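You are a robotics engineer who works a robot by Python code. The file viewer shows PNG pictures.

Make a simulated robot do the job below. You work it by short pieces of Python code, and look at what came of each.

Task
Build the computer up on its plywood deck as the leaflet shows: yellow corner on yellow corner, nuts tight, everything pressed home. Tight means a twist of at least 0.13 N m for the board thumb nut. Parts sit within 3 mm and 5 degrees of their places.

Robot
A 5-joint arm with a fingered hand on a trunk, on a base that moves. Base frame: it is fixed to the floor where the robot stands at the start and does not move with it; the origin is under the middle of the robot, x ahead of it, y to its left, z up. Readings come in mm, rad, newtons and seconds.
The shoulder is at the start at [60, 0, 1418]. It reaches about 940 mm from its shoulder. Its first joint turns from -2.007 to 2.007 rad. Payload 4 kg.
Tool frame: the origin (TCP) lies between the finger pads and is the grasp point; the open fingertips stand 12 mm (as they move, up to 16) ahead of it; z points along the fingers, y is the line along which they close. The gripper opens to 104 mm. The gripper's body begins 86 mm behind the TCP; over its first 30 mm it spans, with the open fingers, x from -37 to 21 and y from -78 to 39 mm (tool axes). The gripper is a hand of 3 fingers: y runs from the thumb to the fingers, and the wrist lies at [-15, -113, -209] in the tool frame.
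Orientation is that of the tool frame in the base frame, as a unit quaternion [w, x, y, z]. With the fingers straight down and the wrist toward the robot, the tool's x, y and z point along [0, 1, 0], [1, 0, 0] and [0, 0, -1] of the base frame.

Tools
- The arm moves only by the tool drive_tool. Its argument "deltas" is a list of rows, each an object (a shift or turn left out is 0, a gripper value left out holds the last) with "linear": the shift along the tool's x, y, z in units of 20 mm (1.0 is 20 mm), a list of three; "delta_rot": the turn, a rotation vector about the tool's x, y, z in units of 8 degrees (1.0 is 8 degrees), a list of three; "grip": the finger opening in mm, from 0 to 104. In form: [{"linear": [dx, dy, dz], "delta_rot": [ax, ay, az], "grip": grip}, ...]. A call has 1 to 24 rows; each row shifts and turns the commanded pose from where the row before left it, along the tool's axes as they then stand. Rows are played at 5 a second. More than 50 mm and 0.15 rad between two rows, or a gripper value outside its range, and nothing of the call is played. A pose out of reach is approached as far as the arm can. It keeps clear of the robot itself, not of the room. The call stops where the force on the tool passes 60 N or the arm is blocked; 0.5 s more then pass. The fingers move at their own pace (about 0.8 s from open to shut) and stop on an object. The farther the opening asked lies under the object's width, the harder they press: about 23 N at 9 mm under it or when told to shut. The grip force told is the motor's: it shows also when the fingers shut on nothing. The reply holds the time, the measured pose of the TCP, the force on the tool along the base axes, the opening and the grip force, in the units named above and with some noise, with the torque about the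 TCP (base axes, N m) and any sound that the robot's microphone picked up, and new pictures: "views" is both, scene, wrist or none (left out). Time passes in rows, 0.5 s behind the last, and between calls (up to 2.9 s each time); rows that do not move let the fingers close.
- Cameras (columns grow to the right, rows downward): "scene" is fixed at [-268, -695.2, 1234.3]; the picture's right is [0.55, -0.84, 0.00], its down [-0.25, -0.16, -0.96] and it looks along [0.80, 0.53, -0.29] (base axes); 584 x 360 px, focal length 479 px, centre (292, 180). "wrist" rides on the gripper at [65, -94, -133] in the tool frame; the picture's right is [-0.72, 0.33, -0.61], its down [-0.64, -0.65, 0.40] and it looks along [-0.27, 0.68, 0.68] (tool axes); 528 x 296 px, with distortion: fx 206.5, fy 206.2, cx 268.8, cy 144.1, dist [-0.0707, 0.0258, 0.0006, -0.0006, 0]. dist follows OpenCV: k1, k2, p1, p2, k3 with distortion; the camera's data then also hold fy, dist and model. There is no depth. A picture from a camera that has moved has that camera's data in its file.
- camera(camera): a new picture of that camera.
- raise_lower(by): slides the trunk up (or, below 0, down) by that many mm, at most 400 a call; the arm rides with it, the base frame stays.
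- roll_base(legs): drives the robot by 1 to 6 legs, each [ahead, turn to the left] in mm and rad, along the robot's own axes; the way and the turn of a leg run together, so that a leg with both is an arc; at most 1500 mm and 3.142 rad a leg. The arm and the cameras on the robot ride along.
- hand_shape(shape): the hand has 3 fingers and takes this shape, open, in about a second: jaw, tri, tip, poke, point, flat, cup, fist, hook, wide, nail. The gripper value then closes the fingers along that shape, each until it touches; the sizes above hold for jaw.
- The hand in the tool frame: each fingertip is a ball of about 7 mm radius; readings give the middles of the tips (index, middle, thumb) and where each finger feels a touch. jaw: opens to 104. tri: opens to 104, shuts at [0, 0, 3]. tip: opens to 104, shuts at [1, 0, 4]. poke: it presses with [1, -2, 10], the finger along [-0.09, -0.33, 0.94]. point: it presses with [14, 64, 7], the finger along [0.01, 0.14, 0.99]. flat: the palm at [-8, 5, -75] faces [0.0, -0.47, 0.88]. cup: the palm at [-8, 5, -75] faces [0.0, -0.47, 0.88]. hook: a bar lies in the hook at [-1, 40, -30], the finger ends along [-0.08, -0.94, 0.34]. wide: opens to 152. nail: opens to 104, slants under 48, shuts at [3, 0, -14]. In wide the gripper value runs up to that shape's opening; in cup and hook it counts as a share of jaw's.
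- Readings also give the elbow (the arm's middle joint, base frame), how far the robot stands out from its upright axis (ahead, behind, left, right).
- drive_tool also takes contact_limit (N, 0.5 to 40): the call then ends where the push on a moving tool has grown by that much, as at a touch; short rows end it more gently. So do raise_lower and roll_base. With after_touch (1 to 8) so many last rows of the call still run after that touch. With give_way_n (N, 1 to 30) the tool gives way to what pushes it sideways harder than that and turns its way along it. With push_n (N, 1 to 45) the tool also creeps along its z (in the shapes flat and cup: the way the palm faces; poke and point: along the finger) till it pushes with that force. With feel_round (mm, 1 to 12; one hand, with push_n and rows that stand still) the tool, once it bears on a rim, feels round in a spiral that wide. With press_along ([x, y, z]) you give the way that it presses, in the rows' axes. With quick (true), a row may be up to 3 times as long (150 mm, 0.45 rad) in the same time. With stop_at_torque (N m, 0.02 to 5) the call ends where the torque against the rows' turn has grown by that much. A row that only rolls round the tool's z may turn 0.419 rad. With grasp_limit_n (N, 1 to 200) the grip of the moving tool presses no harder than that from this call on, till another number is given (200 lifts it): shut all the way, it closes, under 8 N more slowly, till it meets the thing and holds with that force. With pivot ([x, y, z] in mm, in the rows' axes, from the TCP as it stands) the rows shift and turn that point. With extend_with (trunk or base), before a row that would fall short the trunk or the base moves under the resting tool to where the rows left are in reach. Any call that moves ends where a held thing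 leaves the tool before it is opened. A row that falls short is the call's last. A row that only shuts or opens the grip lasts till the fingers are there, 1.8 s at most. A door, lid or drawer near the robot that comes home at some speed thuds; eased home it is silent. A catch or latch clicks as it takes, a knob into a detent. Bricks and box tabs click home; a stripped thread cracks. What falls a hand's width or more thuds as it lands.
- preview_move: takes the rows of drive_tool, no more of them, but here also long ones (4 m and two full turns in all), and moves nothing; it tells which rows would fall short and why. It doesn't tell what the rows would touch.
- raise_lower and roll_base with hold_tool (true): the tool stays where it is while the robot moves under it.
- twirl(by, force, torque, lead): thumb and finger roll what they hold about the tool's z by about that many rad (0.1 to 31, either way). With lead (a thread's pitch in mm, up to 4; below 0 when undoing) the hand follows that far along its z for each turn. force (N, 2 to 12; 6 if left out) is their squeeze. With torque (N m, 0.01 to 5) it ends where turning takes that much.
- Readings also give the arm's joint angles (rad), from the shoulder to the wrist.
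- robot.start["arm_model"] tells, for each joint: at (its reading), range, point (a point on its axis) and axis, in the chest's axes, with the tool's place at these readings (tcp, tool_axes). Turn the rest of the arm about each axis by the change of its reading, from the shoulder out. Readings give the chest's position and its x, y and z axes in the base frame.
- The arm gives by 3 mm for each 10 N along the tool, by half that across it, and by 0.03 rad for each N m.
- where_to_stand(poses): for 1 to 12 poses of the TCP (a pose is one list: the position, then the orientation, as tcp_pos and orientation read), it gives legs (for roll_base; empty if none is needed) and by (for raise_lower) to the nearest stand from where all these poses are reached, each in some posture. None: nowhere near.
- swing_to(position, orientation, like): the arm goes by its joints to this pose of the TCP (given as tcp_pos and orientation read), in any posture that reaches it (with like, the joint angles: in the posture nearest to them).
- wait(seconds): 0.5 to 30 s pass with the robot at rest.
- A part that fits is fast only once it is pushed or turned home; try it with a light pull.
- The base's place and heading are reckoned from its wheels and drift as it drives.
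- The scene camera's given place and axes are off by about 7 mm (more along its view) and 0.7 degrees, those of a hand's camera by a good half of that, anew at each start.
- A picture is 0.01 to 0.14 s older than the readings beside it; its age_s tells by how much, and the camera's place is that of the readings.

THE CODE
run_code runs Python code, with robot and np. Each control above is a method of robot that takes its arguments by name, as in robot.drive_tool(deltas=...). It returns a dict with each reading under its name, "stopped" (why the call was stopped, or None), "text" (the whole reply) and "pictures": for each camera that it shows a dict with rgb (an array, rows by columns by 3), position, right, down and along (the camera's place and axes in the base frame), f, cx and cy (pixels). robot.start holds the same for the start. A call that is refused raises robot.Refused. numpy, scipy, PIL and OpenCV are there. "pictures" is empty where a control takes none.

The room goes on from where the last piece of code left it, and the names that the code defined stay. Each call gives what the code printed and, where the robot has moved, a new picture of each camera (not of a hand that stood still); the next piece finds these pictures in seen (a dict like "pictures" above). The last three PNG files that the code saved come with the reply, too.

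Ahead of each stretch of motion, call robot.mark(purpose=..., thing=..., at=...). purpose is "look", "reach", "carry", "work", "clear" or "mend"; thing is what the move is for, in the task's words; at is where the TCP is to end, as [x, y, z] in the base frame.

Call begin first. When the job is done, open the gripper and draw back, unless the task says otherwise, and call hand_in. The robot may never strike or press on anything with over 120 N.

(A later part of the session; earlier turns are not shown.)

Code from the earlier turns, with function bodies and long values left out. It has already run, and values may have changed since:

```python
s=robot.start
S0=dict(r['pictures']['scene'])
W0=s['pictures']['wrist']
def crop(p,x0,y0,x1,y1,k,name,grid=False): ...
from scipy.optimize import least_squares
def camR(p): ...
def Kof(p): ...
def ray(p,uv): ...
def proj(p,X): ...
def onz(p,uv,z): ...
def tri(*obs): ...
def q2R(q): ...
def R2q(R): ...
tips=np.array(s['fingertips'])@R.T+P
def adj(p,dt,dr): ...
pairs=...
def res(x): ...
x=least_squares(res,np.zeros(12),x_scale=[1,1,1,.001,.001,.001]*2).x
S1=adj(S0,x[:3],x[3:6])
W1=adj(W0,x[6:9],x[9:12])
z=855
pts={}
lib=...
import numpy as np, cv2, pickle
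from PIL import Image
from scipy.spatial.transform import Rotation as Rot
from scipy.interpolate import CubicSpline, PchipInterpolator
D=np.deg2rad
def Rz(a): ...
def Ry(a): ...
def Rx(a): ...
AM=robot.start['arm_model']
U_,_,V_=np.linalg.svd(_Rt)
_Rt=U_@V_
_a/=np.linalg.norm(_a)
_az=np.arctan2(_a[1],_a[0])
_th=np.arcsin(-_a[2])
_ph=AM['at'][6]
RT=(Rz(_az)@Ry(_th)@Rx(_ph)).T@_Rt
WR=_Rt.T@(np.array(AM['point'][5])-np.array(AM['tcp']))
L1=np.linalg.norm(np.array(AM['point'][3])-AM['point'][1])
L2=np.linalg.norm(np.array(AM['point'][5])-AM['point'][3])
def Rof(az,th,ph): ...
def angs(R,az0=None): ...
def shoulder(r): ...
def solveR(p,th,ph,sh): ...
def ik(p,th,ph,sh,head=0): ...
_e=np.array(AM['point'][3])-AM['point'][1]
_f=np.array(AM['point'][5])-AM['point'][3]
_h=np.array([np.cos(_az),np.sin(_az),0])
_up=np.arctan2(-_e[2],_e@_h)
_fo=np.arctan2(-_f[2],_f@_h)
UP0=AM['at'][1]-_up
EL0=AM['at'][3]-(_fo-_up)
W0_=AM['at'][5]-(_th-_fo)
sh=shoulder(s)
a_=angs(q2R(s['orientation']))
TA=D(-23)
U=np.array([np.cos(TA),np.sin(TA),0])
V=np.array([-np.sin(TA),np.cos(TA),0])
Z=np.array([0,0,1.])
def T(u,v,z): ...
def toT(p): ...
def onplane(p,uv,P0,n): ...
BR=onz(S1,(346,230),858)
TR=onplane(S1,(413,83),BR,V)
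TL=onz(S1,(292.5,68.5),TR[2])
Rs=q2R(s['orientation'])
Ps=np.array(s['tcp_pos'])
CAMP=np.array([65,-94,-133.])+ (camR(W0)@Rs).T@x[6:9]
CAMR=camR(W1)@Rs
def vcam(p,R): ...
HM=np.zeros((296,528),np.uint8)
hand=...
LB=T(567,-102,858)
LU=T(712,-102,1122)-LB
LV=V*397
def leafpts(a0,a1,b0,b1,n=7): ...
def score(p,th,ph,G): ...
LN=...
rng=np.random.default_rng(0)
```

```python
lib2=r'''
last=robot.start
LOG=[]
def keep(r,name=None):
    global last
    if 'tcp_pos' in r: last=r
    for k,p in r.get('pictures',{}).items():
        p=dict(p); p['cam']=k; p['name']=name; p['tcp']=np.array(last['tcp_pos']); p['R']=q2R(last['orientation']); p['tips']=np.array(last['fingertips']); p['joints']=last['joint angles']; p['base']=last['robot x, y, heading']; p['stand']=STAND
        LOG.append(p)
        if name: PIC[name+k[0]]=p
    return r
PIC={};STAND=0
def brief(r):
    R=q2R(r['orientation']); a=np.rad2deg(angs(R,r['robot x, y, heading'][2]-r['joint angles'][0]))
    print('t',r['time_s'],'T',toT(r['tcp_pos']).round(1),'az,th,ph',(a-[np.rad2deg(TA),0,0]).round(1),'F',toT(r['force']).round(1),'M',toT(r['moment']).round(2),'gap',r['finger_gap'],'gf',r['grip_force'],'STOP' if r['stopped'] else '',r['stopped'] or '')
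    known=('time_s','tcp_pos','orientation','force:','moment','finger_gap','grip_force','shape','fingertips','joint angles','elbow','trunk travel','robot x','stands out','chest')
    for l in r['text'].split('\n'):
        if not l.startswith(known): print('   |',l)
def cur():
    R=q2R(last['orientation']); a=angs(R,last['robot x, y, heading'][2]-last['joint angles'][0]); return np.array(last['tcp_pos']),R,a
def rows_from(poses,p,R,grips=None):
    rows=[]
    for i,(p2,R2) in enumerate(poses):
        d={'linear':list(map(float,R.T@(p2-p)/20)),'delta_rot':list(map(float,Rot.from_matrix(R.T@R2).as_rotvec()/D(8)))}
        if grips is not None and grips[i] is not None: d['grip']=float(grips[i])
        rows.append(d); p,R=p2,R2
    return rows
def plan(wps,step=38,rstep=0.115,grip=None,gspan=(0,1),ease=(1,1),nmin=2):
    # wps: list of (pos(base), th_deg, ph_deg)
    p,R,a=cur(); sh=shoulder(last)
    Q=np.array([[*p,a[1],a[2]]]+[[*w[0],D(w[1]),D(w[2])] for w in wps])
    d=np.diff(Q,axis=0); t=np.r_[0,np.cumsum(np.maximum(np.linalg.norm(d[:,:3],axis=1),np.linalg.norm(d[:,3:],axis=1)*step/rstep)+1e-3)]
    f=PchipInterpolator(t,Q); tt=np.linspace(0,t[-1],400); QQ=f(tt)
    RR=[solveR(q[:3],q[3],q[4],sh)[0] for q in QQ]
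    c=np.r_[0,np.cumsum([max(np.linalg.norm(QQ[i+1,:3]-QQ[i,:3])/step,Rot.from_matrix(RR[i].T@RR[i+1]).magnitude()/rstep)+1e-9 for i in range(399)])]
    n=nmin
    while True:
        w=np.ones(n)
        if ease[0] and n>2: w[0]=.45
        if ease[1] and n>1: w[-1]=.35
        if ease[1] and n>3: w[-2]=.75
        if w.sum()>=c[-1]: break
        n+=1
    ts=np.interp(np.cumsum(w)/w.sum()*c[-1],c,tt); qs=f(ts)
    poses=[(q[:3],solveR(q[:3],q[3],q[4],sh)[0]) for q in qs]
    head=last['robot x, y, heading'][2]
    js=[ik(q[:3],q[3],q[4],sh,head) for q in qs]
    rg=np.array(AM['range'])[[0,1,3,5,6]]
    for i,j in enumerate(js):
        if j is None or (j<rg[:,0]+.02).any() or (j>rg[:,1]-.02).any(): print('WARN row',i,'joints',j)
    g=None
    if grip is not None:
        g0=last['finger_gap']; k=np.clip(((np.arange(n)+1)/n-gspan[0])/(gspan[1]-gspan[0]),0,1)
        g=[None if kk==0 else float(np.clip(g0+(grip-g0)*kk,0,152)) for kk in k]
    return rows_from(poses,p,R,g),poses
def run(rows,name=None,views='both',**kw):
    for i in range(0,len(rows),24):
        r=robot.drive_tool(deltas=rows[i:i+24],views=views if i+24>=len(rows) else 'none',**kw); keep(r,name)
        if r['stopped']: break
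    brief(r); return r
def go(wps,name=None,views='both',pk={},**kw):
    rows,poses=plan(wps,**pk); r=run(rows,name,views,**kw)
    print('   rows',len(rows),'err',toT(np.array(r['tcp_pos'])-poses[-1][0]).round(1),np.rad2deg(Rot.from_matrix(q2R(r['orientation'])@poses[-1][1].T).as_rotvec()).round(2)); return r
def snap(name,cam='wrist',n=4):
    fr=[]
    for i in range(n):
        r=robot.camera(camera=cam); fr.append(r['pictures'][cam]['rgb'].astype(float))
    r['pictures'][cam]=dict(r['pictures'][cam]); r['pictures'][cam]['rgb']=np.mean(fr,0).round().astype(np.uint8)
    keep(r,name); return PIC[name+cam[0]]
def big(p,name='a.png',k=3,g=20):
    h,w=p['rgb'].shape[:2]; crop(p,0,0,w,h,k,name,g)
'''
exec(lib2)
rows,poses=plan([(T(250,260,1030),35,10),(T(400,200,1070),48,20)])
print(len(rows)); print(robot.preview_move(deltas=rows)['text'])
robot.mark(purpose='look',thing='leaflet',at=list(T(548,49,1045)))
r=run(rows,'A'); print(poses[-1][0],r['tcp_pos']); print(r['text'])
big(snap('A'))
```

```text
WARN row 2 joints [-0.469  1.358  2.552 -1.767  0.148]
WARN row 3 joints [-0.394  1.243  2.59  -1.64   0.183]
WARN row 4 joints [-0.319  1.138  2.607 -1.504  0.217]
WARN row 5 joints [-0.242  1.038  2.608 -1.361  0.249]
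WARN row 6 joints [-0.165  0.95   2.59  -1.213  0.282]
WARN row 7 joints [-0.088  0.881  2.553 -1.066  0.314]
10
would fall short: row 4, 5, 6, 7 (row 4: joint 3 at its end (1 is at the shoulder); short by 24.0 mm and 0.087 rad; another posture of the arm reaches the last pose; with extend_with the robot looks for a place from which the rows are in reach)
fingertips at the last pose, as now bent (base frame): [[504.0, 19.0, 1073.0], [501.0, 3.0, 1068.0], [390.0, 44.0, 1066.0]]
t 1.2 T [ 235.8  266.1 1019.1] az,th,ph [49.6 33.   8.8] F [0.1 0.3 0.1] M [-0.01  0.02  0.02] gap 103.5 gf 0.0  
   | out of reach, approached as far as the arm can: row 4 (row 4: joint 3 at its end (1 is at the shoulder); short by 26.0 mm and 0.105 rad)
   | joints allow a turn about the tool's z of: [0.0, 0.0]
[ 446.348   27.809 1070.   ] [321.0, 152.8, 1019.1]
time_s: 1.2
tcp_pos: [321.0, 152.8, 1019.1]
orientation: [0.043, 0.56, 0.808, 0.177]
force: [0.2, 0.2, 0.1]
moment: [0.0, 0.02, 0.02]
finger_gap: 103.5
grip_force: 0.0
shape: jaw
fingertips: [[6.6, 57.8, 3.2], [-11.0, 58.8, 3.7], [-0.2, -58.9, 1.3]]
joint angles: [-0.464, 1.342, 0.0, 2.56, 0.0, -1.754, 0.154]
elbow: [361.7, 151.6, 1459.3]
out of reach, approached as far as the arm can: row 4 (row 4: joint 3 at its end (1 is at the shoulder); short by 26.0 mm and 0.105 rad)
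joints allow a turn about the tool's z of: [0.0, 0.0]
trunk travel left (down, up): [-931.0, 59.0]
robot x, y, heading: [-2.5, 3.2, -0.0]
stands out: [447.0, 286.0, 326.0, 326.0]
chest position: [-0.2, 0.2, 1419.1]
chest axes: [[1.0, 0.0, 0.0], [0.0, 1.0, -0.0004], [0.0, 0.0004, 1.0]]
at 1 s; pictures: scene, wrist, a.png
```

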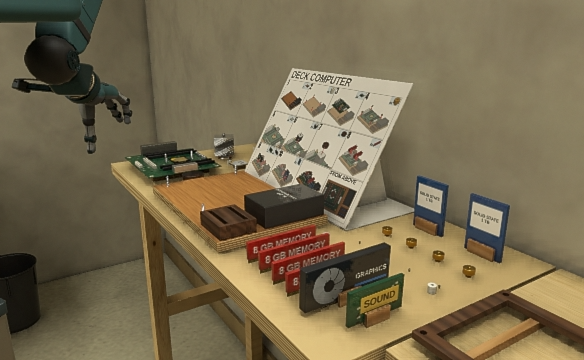

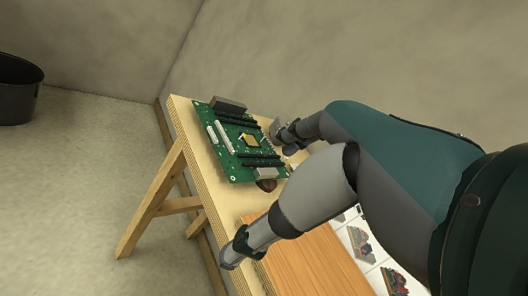

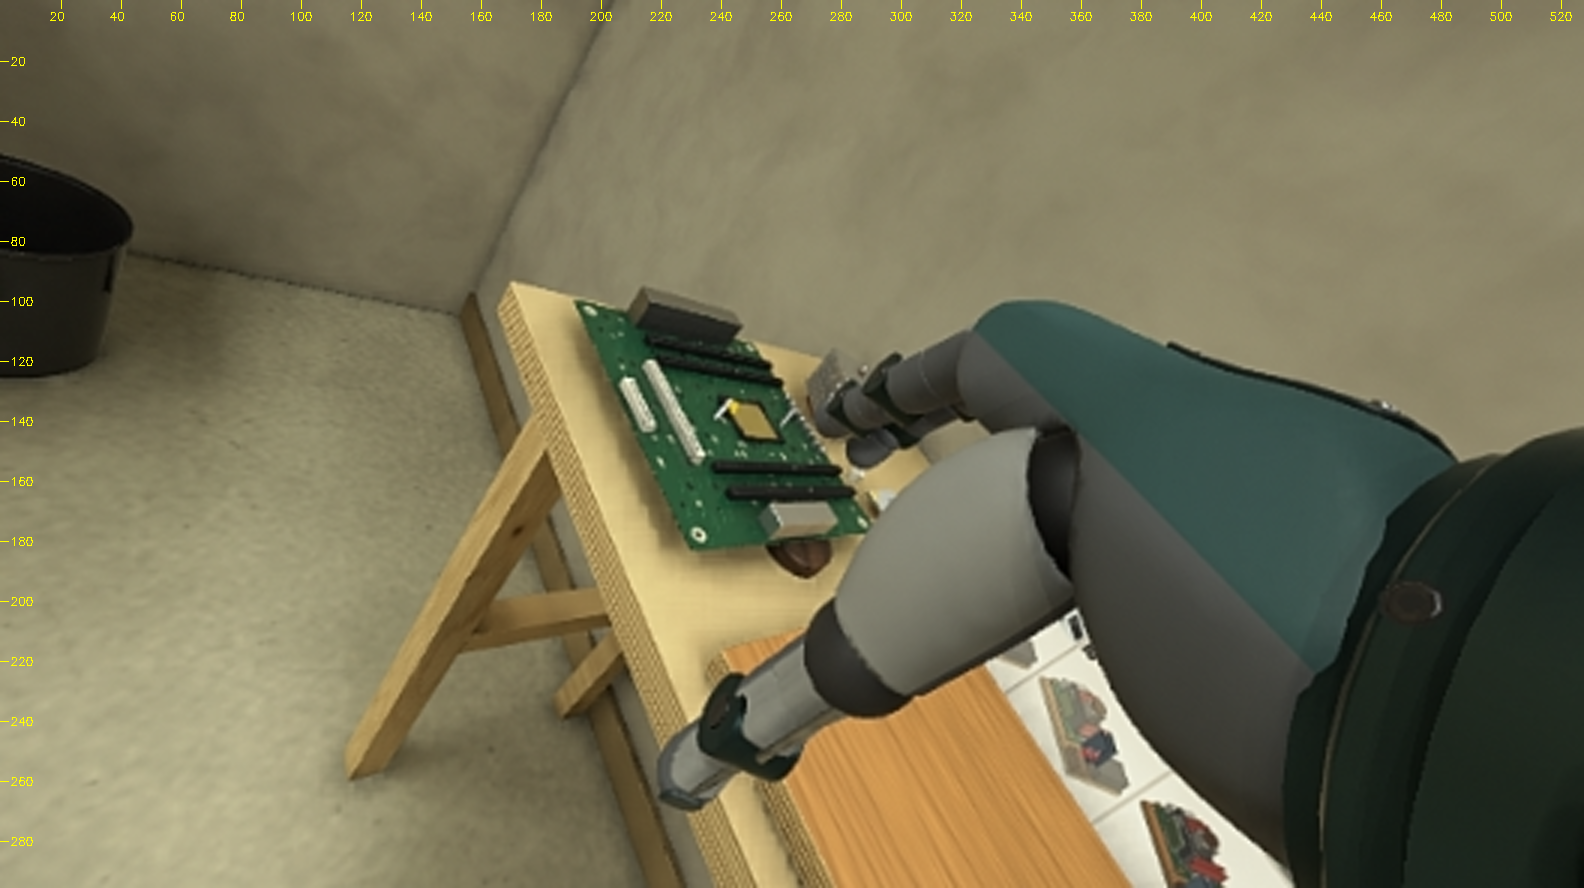

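```python
lib2=lib2.replace("print('WARN row',i,'joints',j)","raise ValueError(f'row {i} joints {j}')")
_L,_P,_l=LOG,PIC,last; exec(lib2); LOG,PIC,last=_L,_P,_l
r=go([(T(330,235,1025),38,13),(T(430,190,1050),46,22)],'A2')
big(snap('A2')); snap('A2','scene');
```

```text
Traceback (most recent call last):
  File "code9", line 4, in <module>
    r=go([(T(330,235,1025),38,13),(T(430,190,1050),46,22)],'A2')
ValueError: row 0 joints [-0.418  1.325  2.548 -1.715  0.16 ]
at 1 s; pictures: none, as the robot has not moved
```

```python
lib2=lib2.replace("(j<rg[:,0]+.02).any() or (j>rg[:,1]-.02).any()","(j<rg[:,0]+.01).any() or (j>rg[:,1]-.01).any()")
_L,_P,_l=LOG,PIC,last; exec(lib2); LOG,PIC,last=_L,_P,_l
r=go([(T(330,235,1025),38,13),(T(430,190,1050),46,22)],'A2')
big(snap('A2')); snap('A2','scene');
```

```text
t 3.2 T [ 428.5  190.4 1051.5] az,th,ph [20.2 45.7 22. ] F [-0.1 -0.4 -0.3] M [-0.02 -0.01  0.  ] gap 103.5 gf 0.1  
   | joints allow a turn about the tool's z of: [0.0, 0.0]
   rows 8 err [-1.5  0.4  1.5] [ 0.02 -0.26  0.1 ]
at 3 s; pictures: scene, wrist, a.png
```

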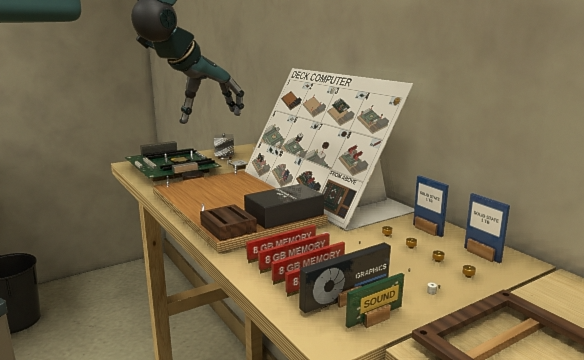

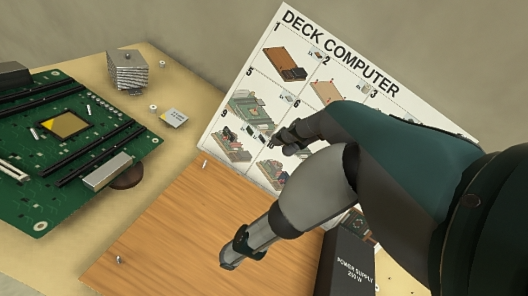

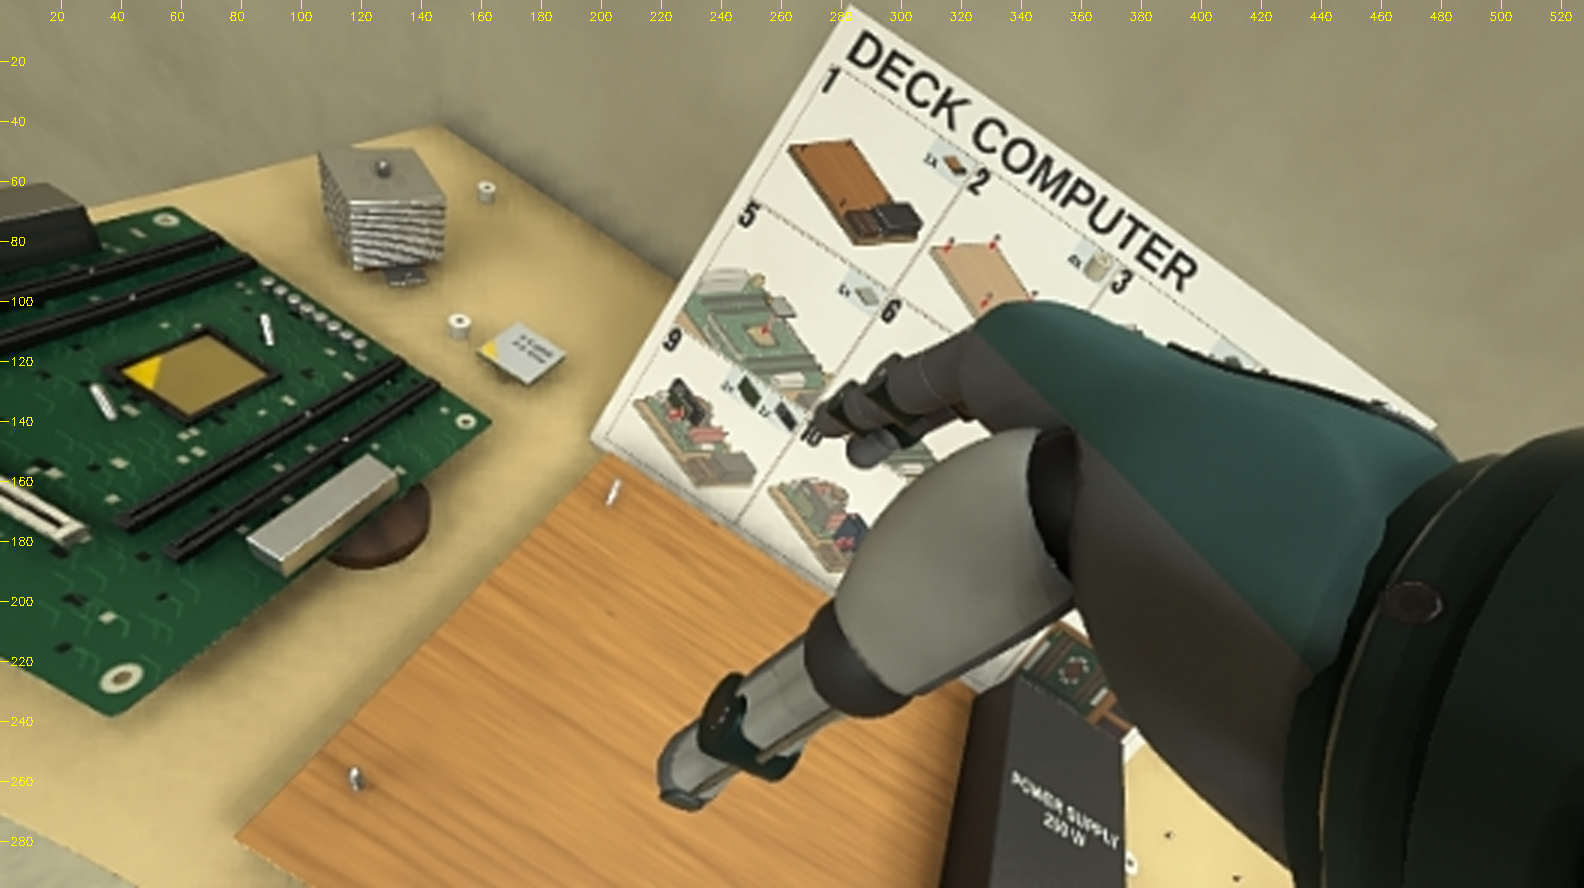

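```python
def wc(p):  # calibrated wrist camera
    q=dict(p); C0=camR(p); 
    return adj(p,x[6:9],x[9:12])
A2=wc(PIC['A2w'])
print(toT(tri((S1,(292.5,68.5)),(A2,(282.5,1)))[0]),toT(tri((S1,(413,83)),(A2,(478,140)))[0]),toT(onz(A2,(197,145.5),858)))
r=go([(T(535,52,1045),31,35)],'B')
big(snap('B')); snap('B','scene');
```

```text
[ 715.901  308.845 1120.857] [ 712.022 -107.561 1121.704] [574.181 311.488 858.   ]
t 5.2 T [ 536.1   49.8 1045.5] az,th,ph [-0.7 31.2 34.7] F [-0.3  0.1  0.3] M [ 0.01  0.03 -0.03] gap 103.5 gf 0.0  
   | joints allow a turn about the tool's z of: [0.0, 0.0]
   rows 7 err [ 1.1 -2.2  0.5] [-0.14  0.29 -0.15]
at 5 s; pictures: scene, wrist, a.png
```

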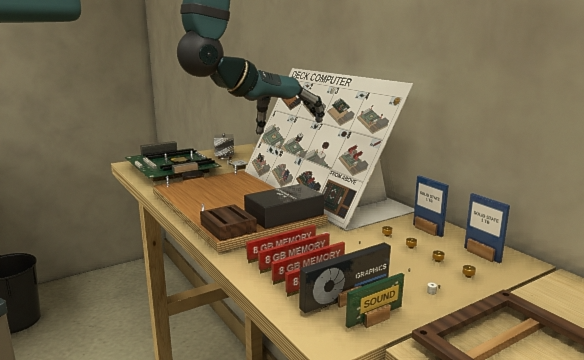

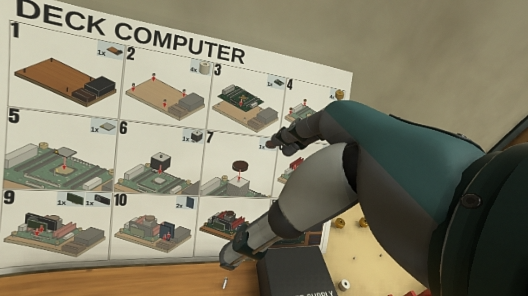

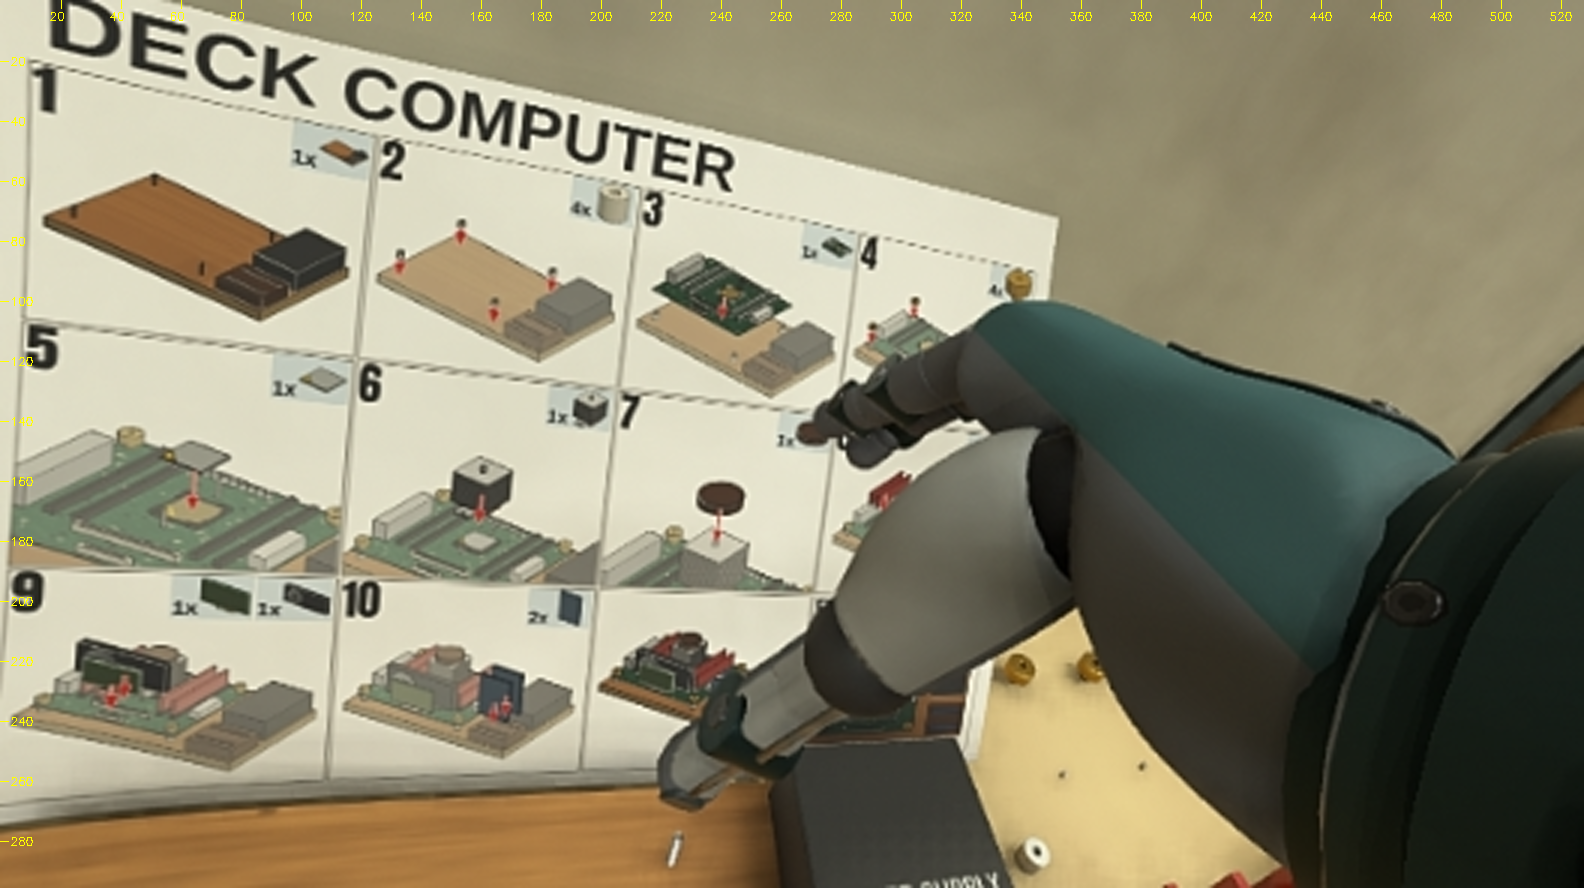

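```python
crop(PIC['Bw'],0,105,280,265,6,'b.png')
robot.mark(purpose='look',thing='leaflet',at=list(T(540,-130,1045)))
r=go([(T(540,-130,1045),38,28)],'C')
big(snap('C')); snap('C','scene');
```

```text
t 7.0 T [ 540.5 -129.5 1044.2] az,th,ph [-20.8  37.7  28.2] F [ 0.3  0.8 -0.1] M [0.04 0.03 0.03] gap 103.5 gf 0.1  
   | joints allow a turn about the tool's z of: [0.0, 0.0]
   rows 7 err [ 0.5  0.5 -0.8] [-0.16 -0.32 -0.02]
at 7 s; pictures: scene, wrist, b.png, a.png
```

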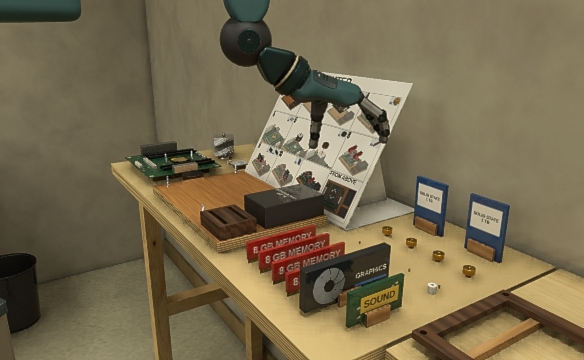

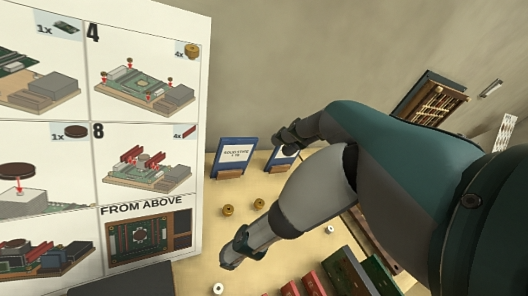

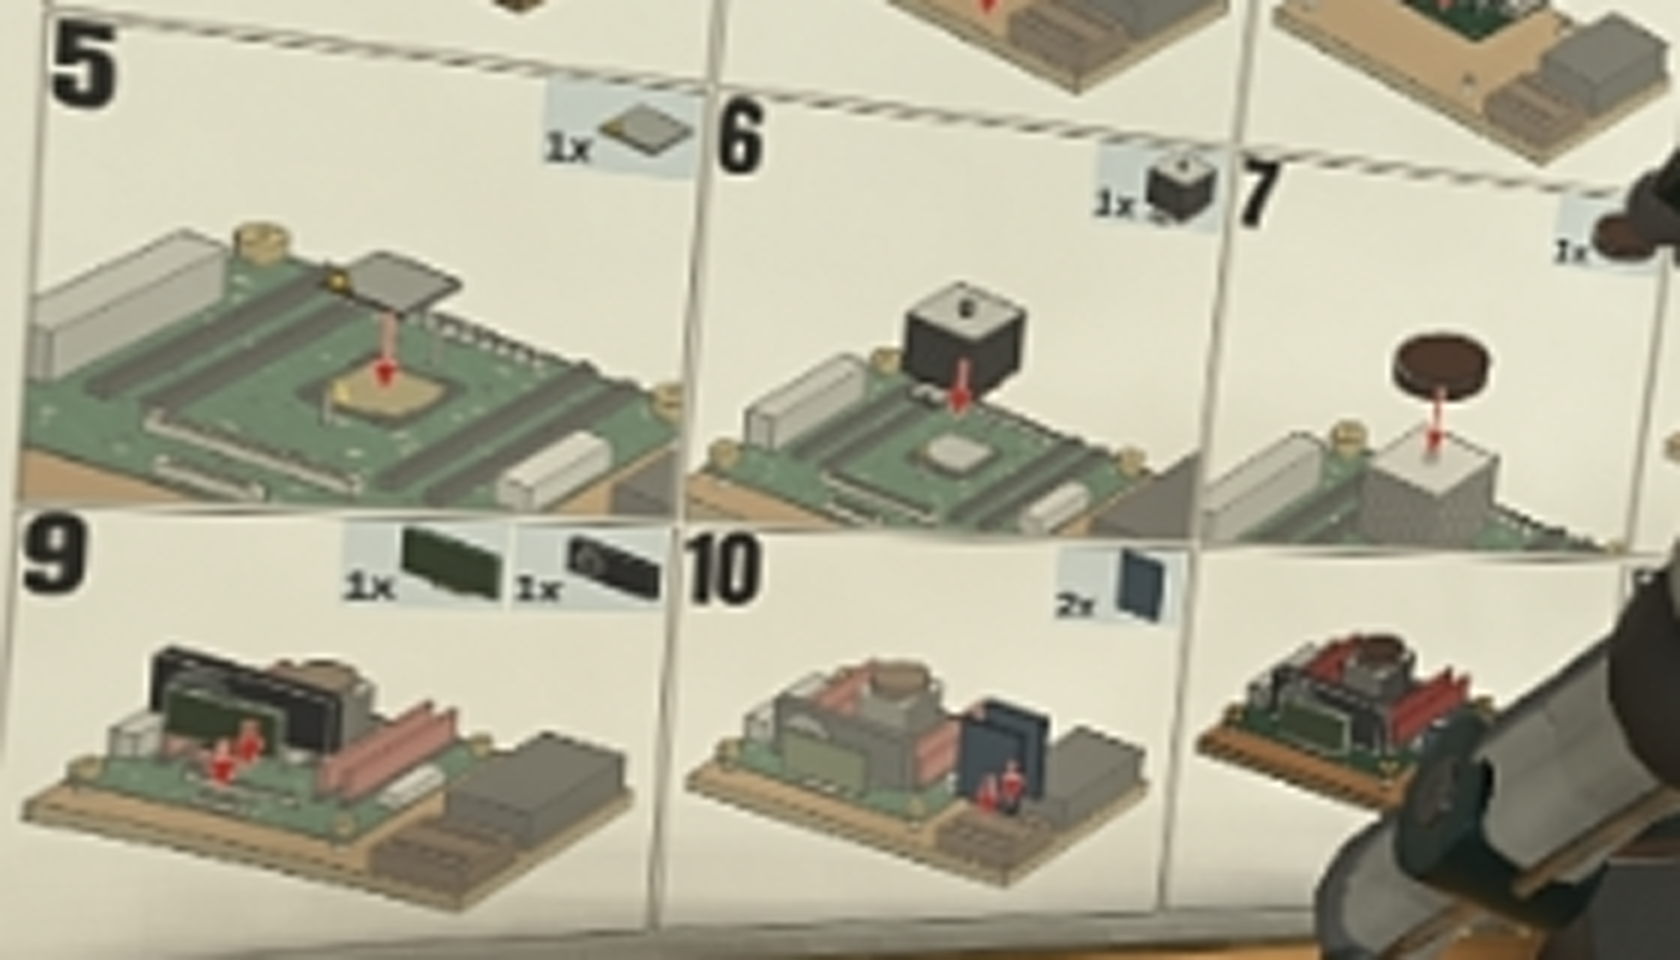

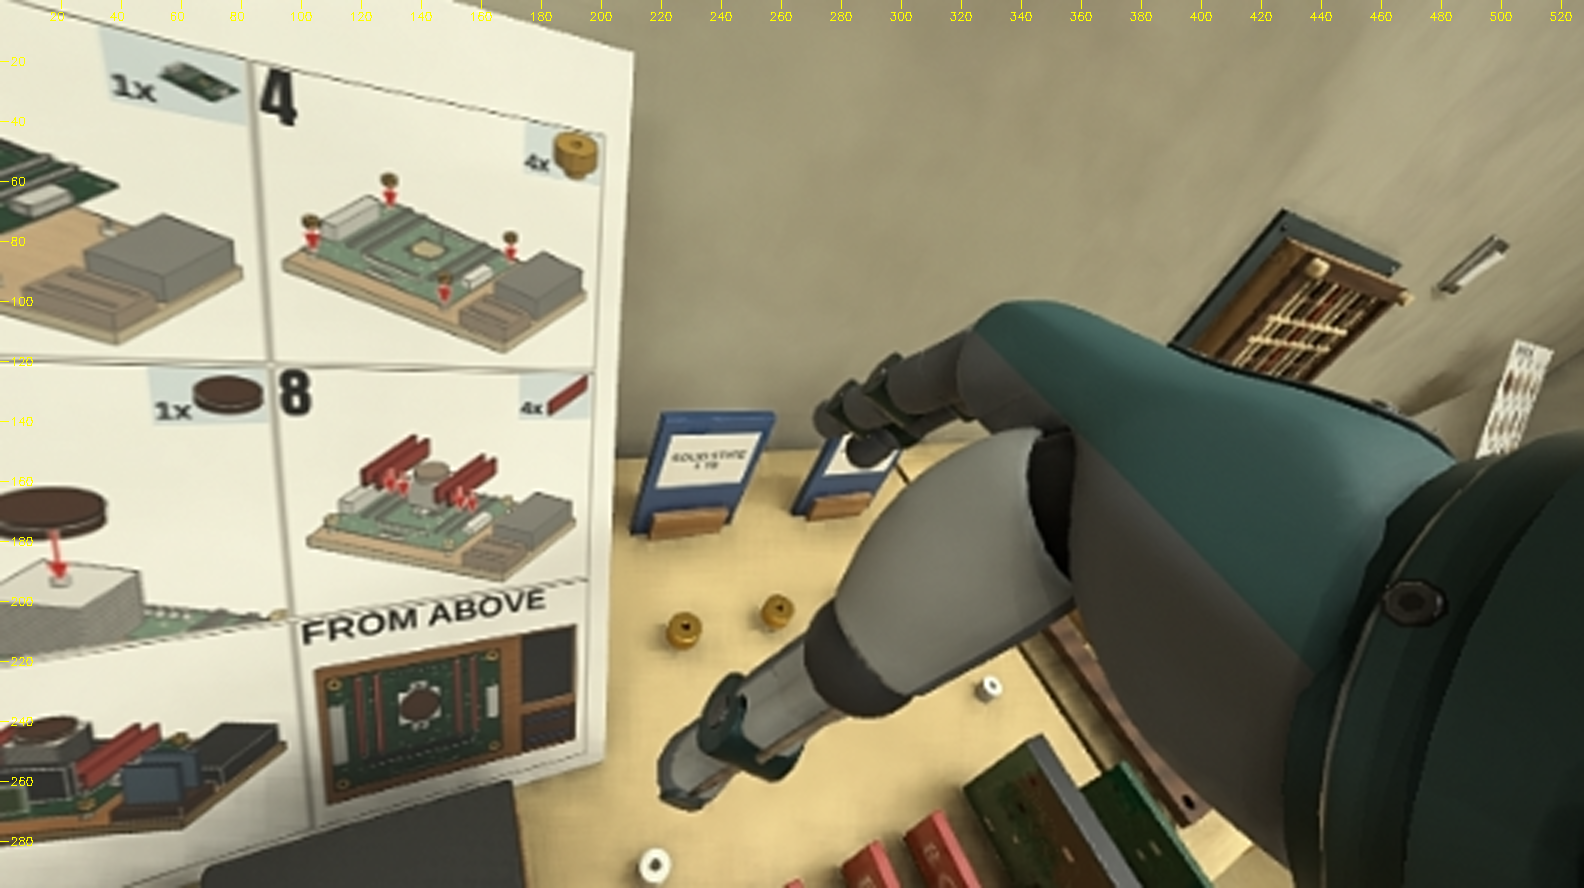

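```python
for i in range(4):
    r=robot.camera(camera='wrist'); p=r['pictures']['wrist']; print(p['position'],p['along'],p['right'], list(r.keys()))
p=PIC['Cw']; print(p['R'].T@(p['position']-p['tcp']))
for k in ['Aw','A2w','Bw','Cw']:
    p=PIC[k]; print(k,p['R'].T@(p['position']-p['tcp']),(camR(p)@p['R']).ravel())
crop(PIC['Cw'],0,190,210,296,8,'a.png',10)
crop(PIC['Cw'],190,130,410,296,7,'b.png',10)
crop(PIC['A2w'],0,30,220,280,5,'c.png',10)
```

```text
[ 406.7 -215.9 1171.1] [ 0.333 -0.737 -0.588] [-0.717 -0.603  0.35 ] ['stopped', 'text', 'taken', 'pictures']
[ 406.7 -215.9 1171.1] [ 0.333 -0.737 -0.588] [-0.717 -0.603  0.35 ] ['stopped', 'text', 'taken', 'pictures']
[ 406.7 -215.9 1171.1] [ 0.333 -0.737 -0.588] [-0.717 -0.603  0.35 ] ['stopped', 'text', 'taken', 'pictures']
[ 406.7 -215.9 1171.1] [ 0.333 -0.737 -0.588] [-0.717 -0.603  0.35 ] ['stopped', 'text', 'taken', 'pictures']
[  64.503  -94.738 -133.019]
Aw [  65.252  -94.64  -132.532] [-0.719  0.327 -0.613 -0.64  -0.654  0.403 -0.269  0.683  0.68 ]
A2w [  63.69   -93.895 -131.956] [-0.719  0.327 -0.613 -0.64  -0.655  0.402 -0.27   0.682  0.68 ]
Bw [  65.203  -94.119 -130.525] [-0.719  0.327 -0.614 -0.642 -0.651  0.405 -0.267  0.685  0.678]
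Cw [  64.503  -94.738 -133.019] [-0.719  0.327 -0.613 -0.64  -0.654  0.403 -0.269  0.682  0.68 ]
at 7 s; pictures: a.png, b.png, c.png
```

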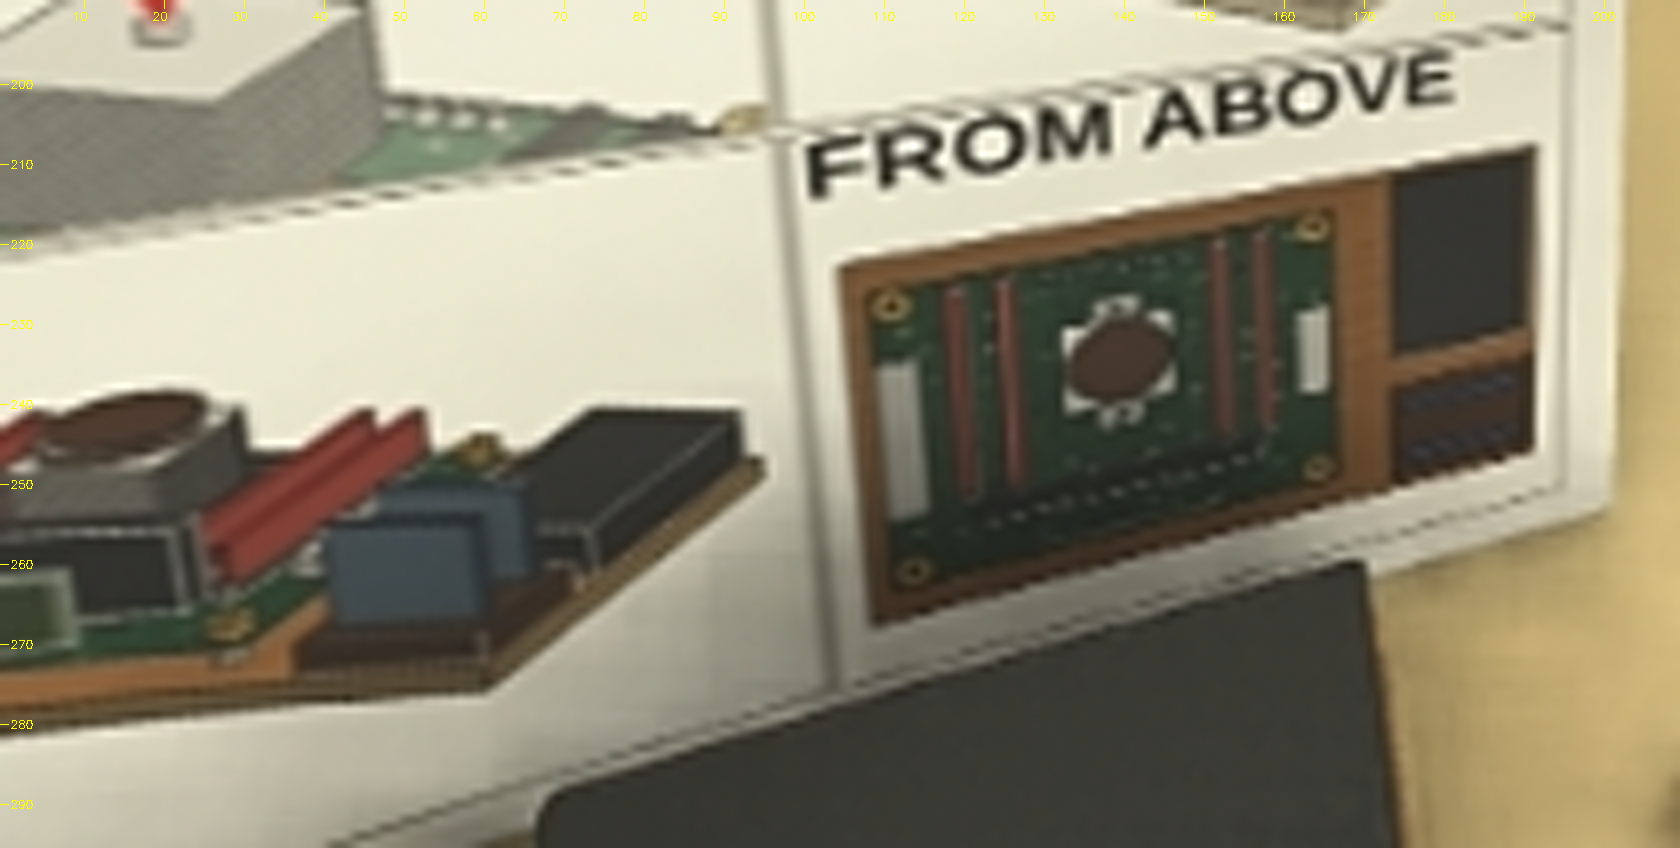

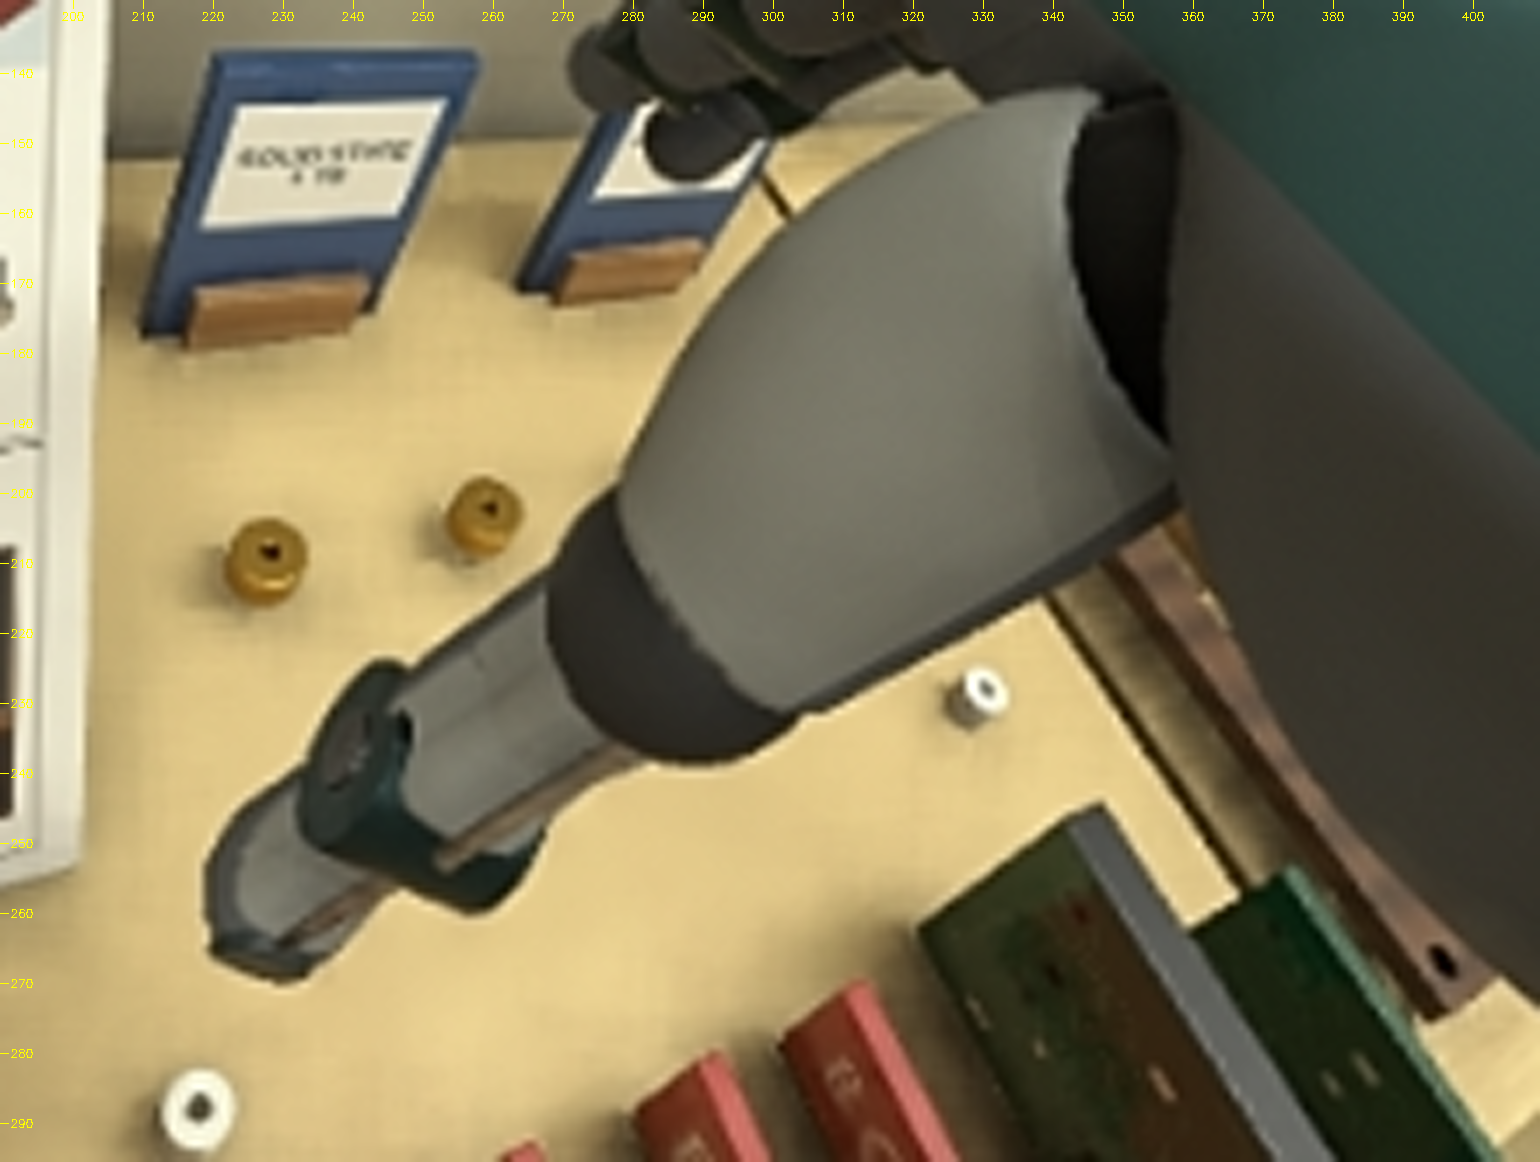

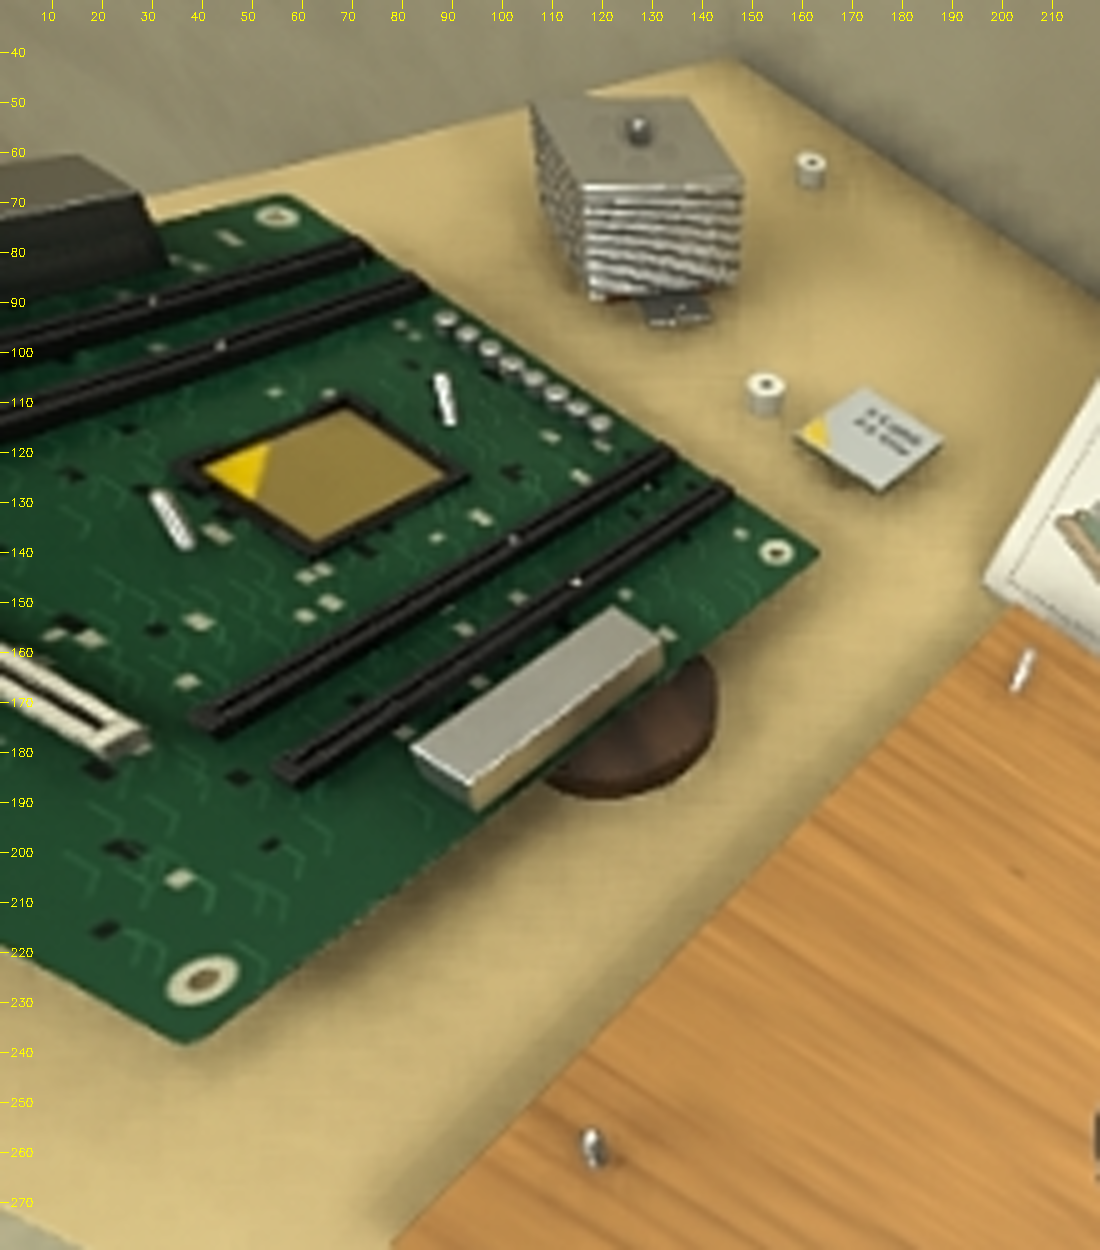

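```python
for p in LOG:
    if p['cam']=='wrist': print(p['name'],p['position'],p['tcp'],p['R'].T@(p['position']-p['tcp']),p['age_s'],repr(p['along'].tolist()))
PIC['0w']=dict(W0,cam='wrist',name='0',tcp=Ps,R=Rs,tips=np.array(s['fingertips']),stand=0)
PIC['0s']=dict(S0,cam='scene',name='0',tcp=Ps,R=Rs,tips=np.array(s['fingertips']),stand=0)
def tiles(items,name,half=12,k=10,cols=6):
    ims=[]
    for key,uv,*lab in items:
        p=PIC[key] if isinstance(key,str) else key
        M=np.array([[k,0,-(uv[0]-half)*k],[0,k,-(uv[1]-half)*k]],float)
        c=cv2.warpAffine(p['rgb'],M,(2*half*k,2*half*k),flags=cv2.INTER_CUBIC)
        m=half*k
        for d in range(-half,half+1):
            L=7 if d%5==0 else 3
            cv2.line(c,(m+d*k,0),(m+d*k,L),(0,255,255),1); cv2.line(c,(0,m+d*k),(L,m+d*k),(0,255,255),1)
        for a,b in (((-14,0),(-4,0)),((4,0),(14,0)),((0,-14),(0,-4)),((0,4),(0,14))): cv2.line(c,(m+a[0],m+a[1]),(m+b[0],m+b[1]),(255,0,255),1)
        cv2.putText(c,f"{key if isinstance(key,str) else ''} {lab[0] if lab else ''} {uv[0]:.1f},{uv[1]:.1f}",(10,2*m-6),0,0.42,(0,255,0),1)
        ims.append(c)
    while len(ims)%cols: ims.append(np.zeros_like(ims[0]))
    Image.fromarray(np.vstack([np.hstack(ims[i:i+cols]) for i in range(0,len(ims),cols)])).save(name)
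# rectify the leaflet in each view
LB=T(572,-107,858);LU=T(714,-107,1122)-LB;LV=V*417
def rect(p,O,ex,ey,w,h,k):
    gx,gy=np.meshgrid(np.arange(int(w*k))/k,np.arange(int(h*k))/k)
    X=O+gx[...,None]*ex+gy[...,None]*ey
    uv=proj(p,X.reshape(-1,3)).reshape(*gx.shape,2).astype(np.float32)
    front=((X-p['position'])@p['along'])/np.linalg.norm(X-p['position'],axis=-1)>0.45
    uv[~front]=-99
    return cv2.remap(p['rgb'],uv[...,0],uv[...,1],cv2.INTER_CUBIC),uv
O=LB+LU+LV;ex=-V;ey=-LU/np.linalg.norm(LU)
RC={}
for k in ['A2w','Bw','Cw','0s']:
    c=wc(PIC[k]) if k[-1]=='w' else S1
    RC[k]=rect(c,O-10*ex-10*ey,ex,ey,437,320,2)
Image.fromarray(np.vstack([np.hstack([RC['A2w'][0],RC['Bw'][0]]),np.hstack([RC['Cw'][0],RC['0s'][0]])])).save('a.png')
```

```text
A [ 177.2  152.  1119.6] [ 321.   152.8 1019.1] [  65.252  -94.64  -132.532] 0.042 [0.8887, 0.1256, -0.4409]
A [ 177.2  152.  1119.6] [ 321.   152.8 1019.1] [  65.252  -94.64  -132.532] 0.042 [0.8887, 0.1256, -0.4409]
A2 [ 378.7   69.5 1187. ] [ 468.8    7.8 1051.5] [  63.69   -93.895 -131.956] 0.029 [0.6674, -0.3332, -0.666]
A2 [ 378.7   69.5 1187. ] [ 468.8    7.8 1051.5] [  63.69   -93.895 -131.956] 0.029 [0.6674, -0.3332, -0.666]
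B [ 426.6  -69.3 1163. ] [ 512.9 -163.6 1045.5] [  65.203  -94.119 -130.525] 0.055 [0.6089, -0.5935, -0.5263]
B [ 426.6  -69.3 1163. ] [ 512.9 -163.6 1045.5] [  65.203  -94.119 -130.525] 0.055 [0.6089, -0.5935, -0.5263]
C [ 406.7 -215.9 1171.1] [ 446.9 -330.4 1044.2] [  64.503  -94.738 -133.019] 0.047 [0.3331, -0.7369, -0.5884]
C [ 406.7 -215.9 1171.1] [ 446.9 -330.4 1044.2] [  64.503  -94.738 -133.019] 0.047 [0.3331, -0.7369, -0.5884]
at 7 s; pictures: a.png
```

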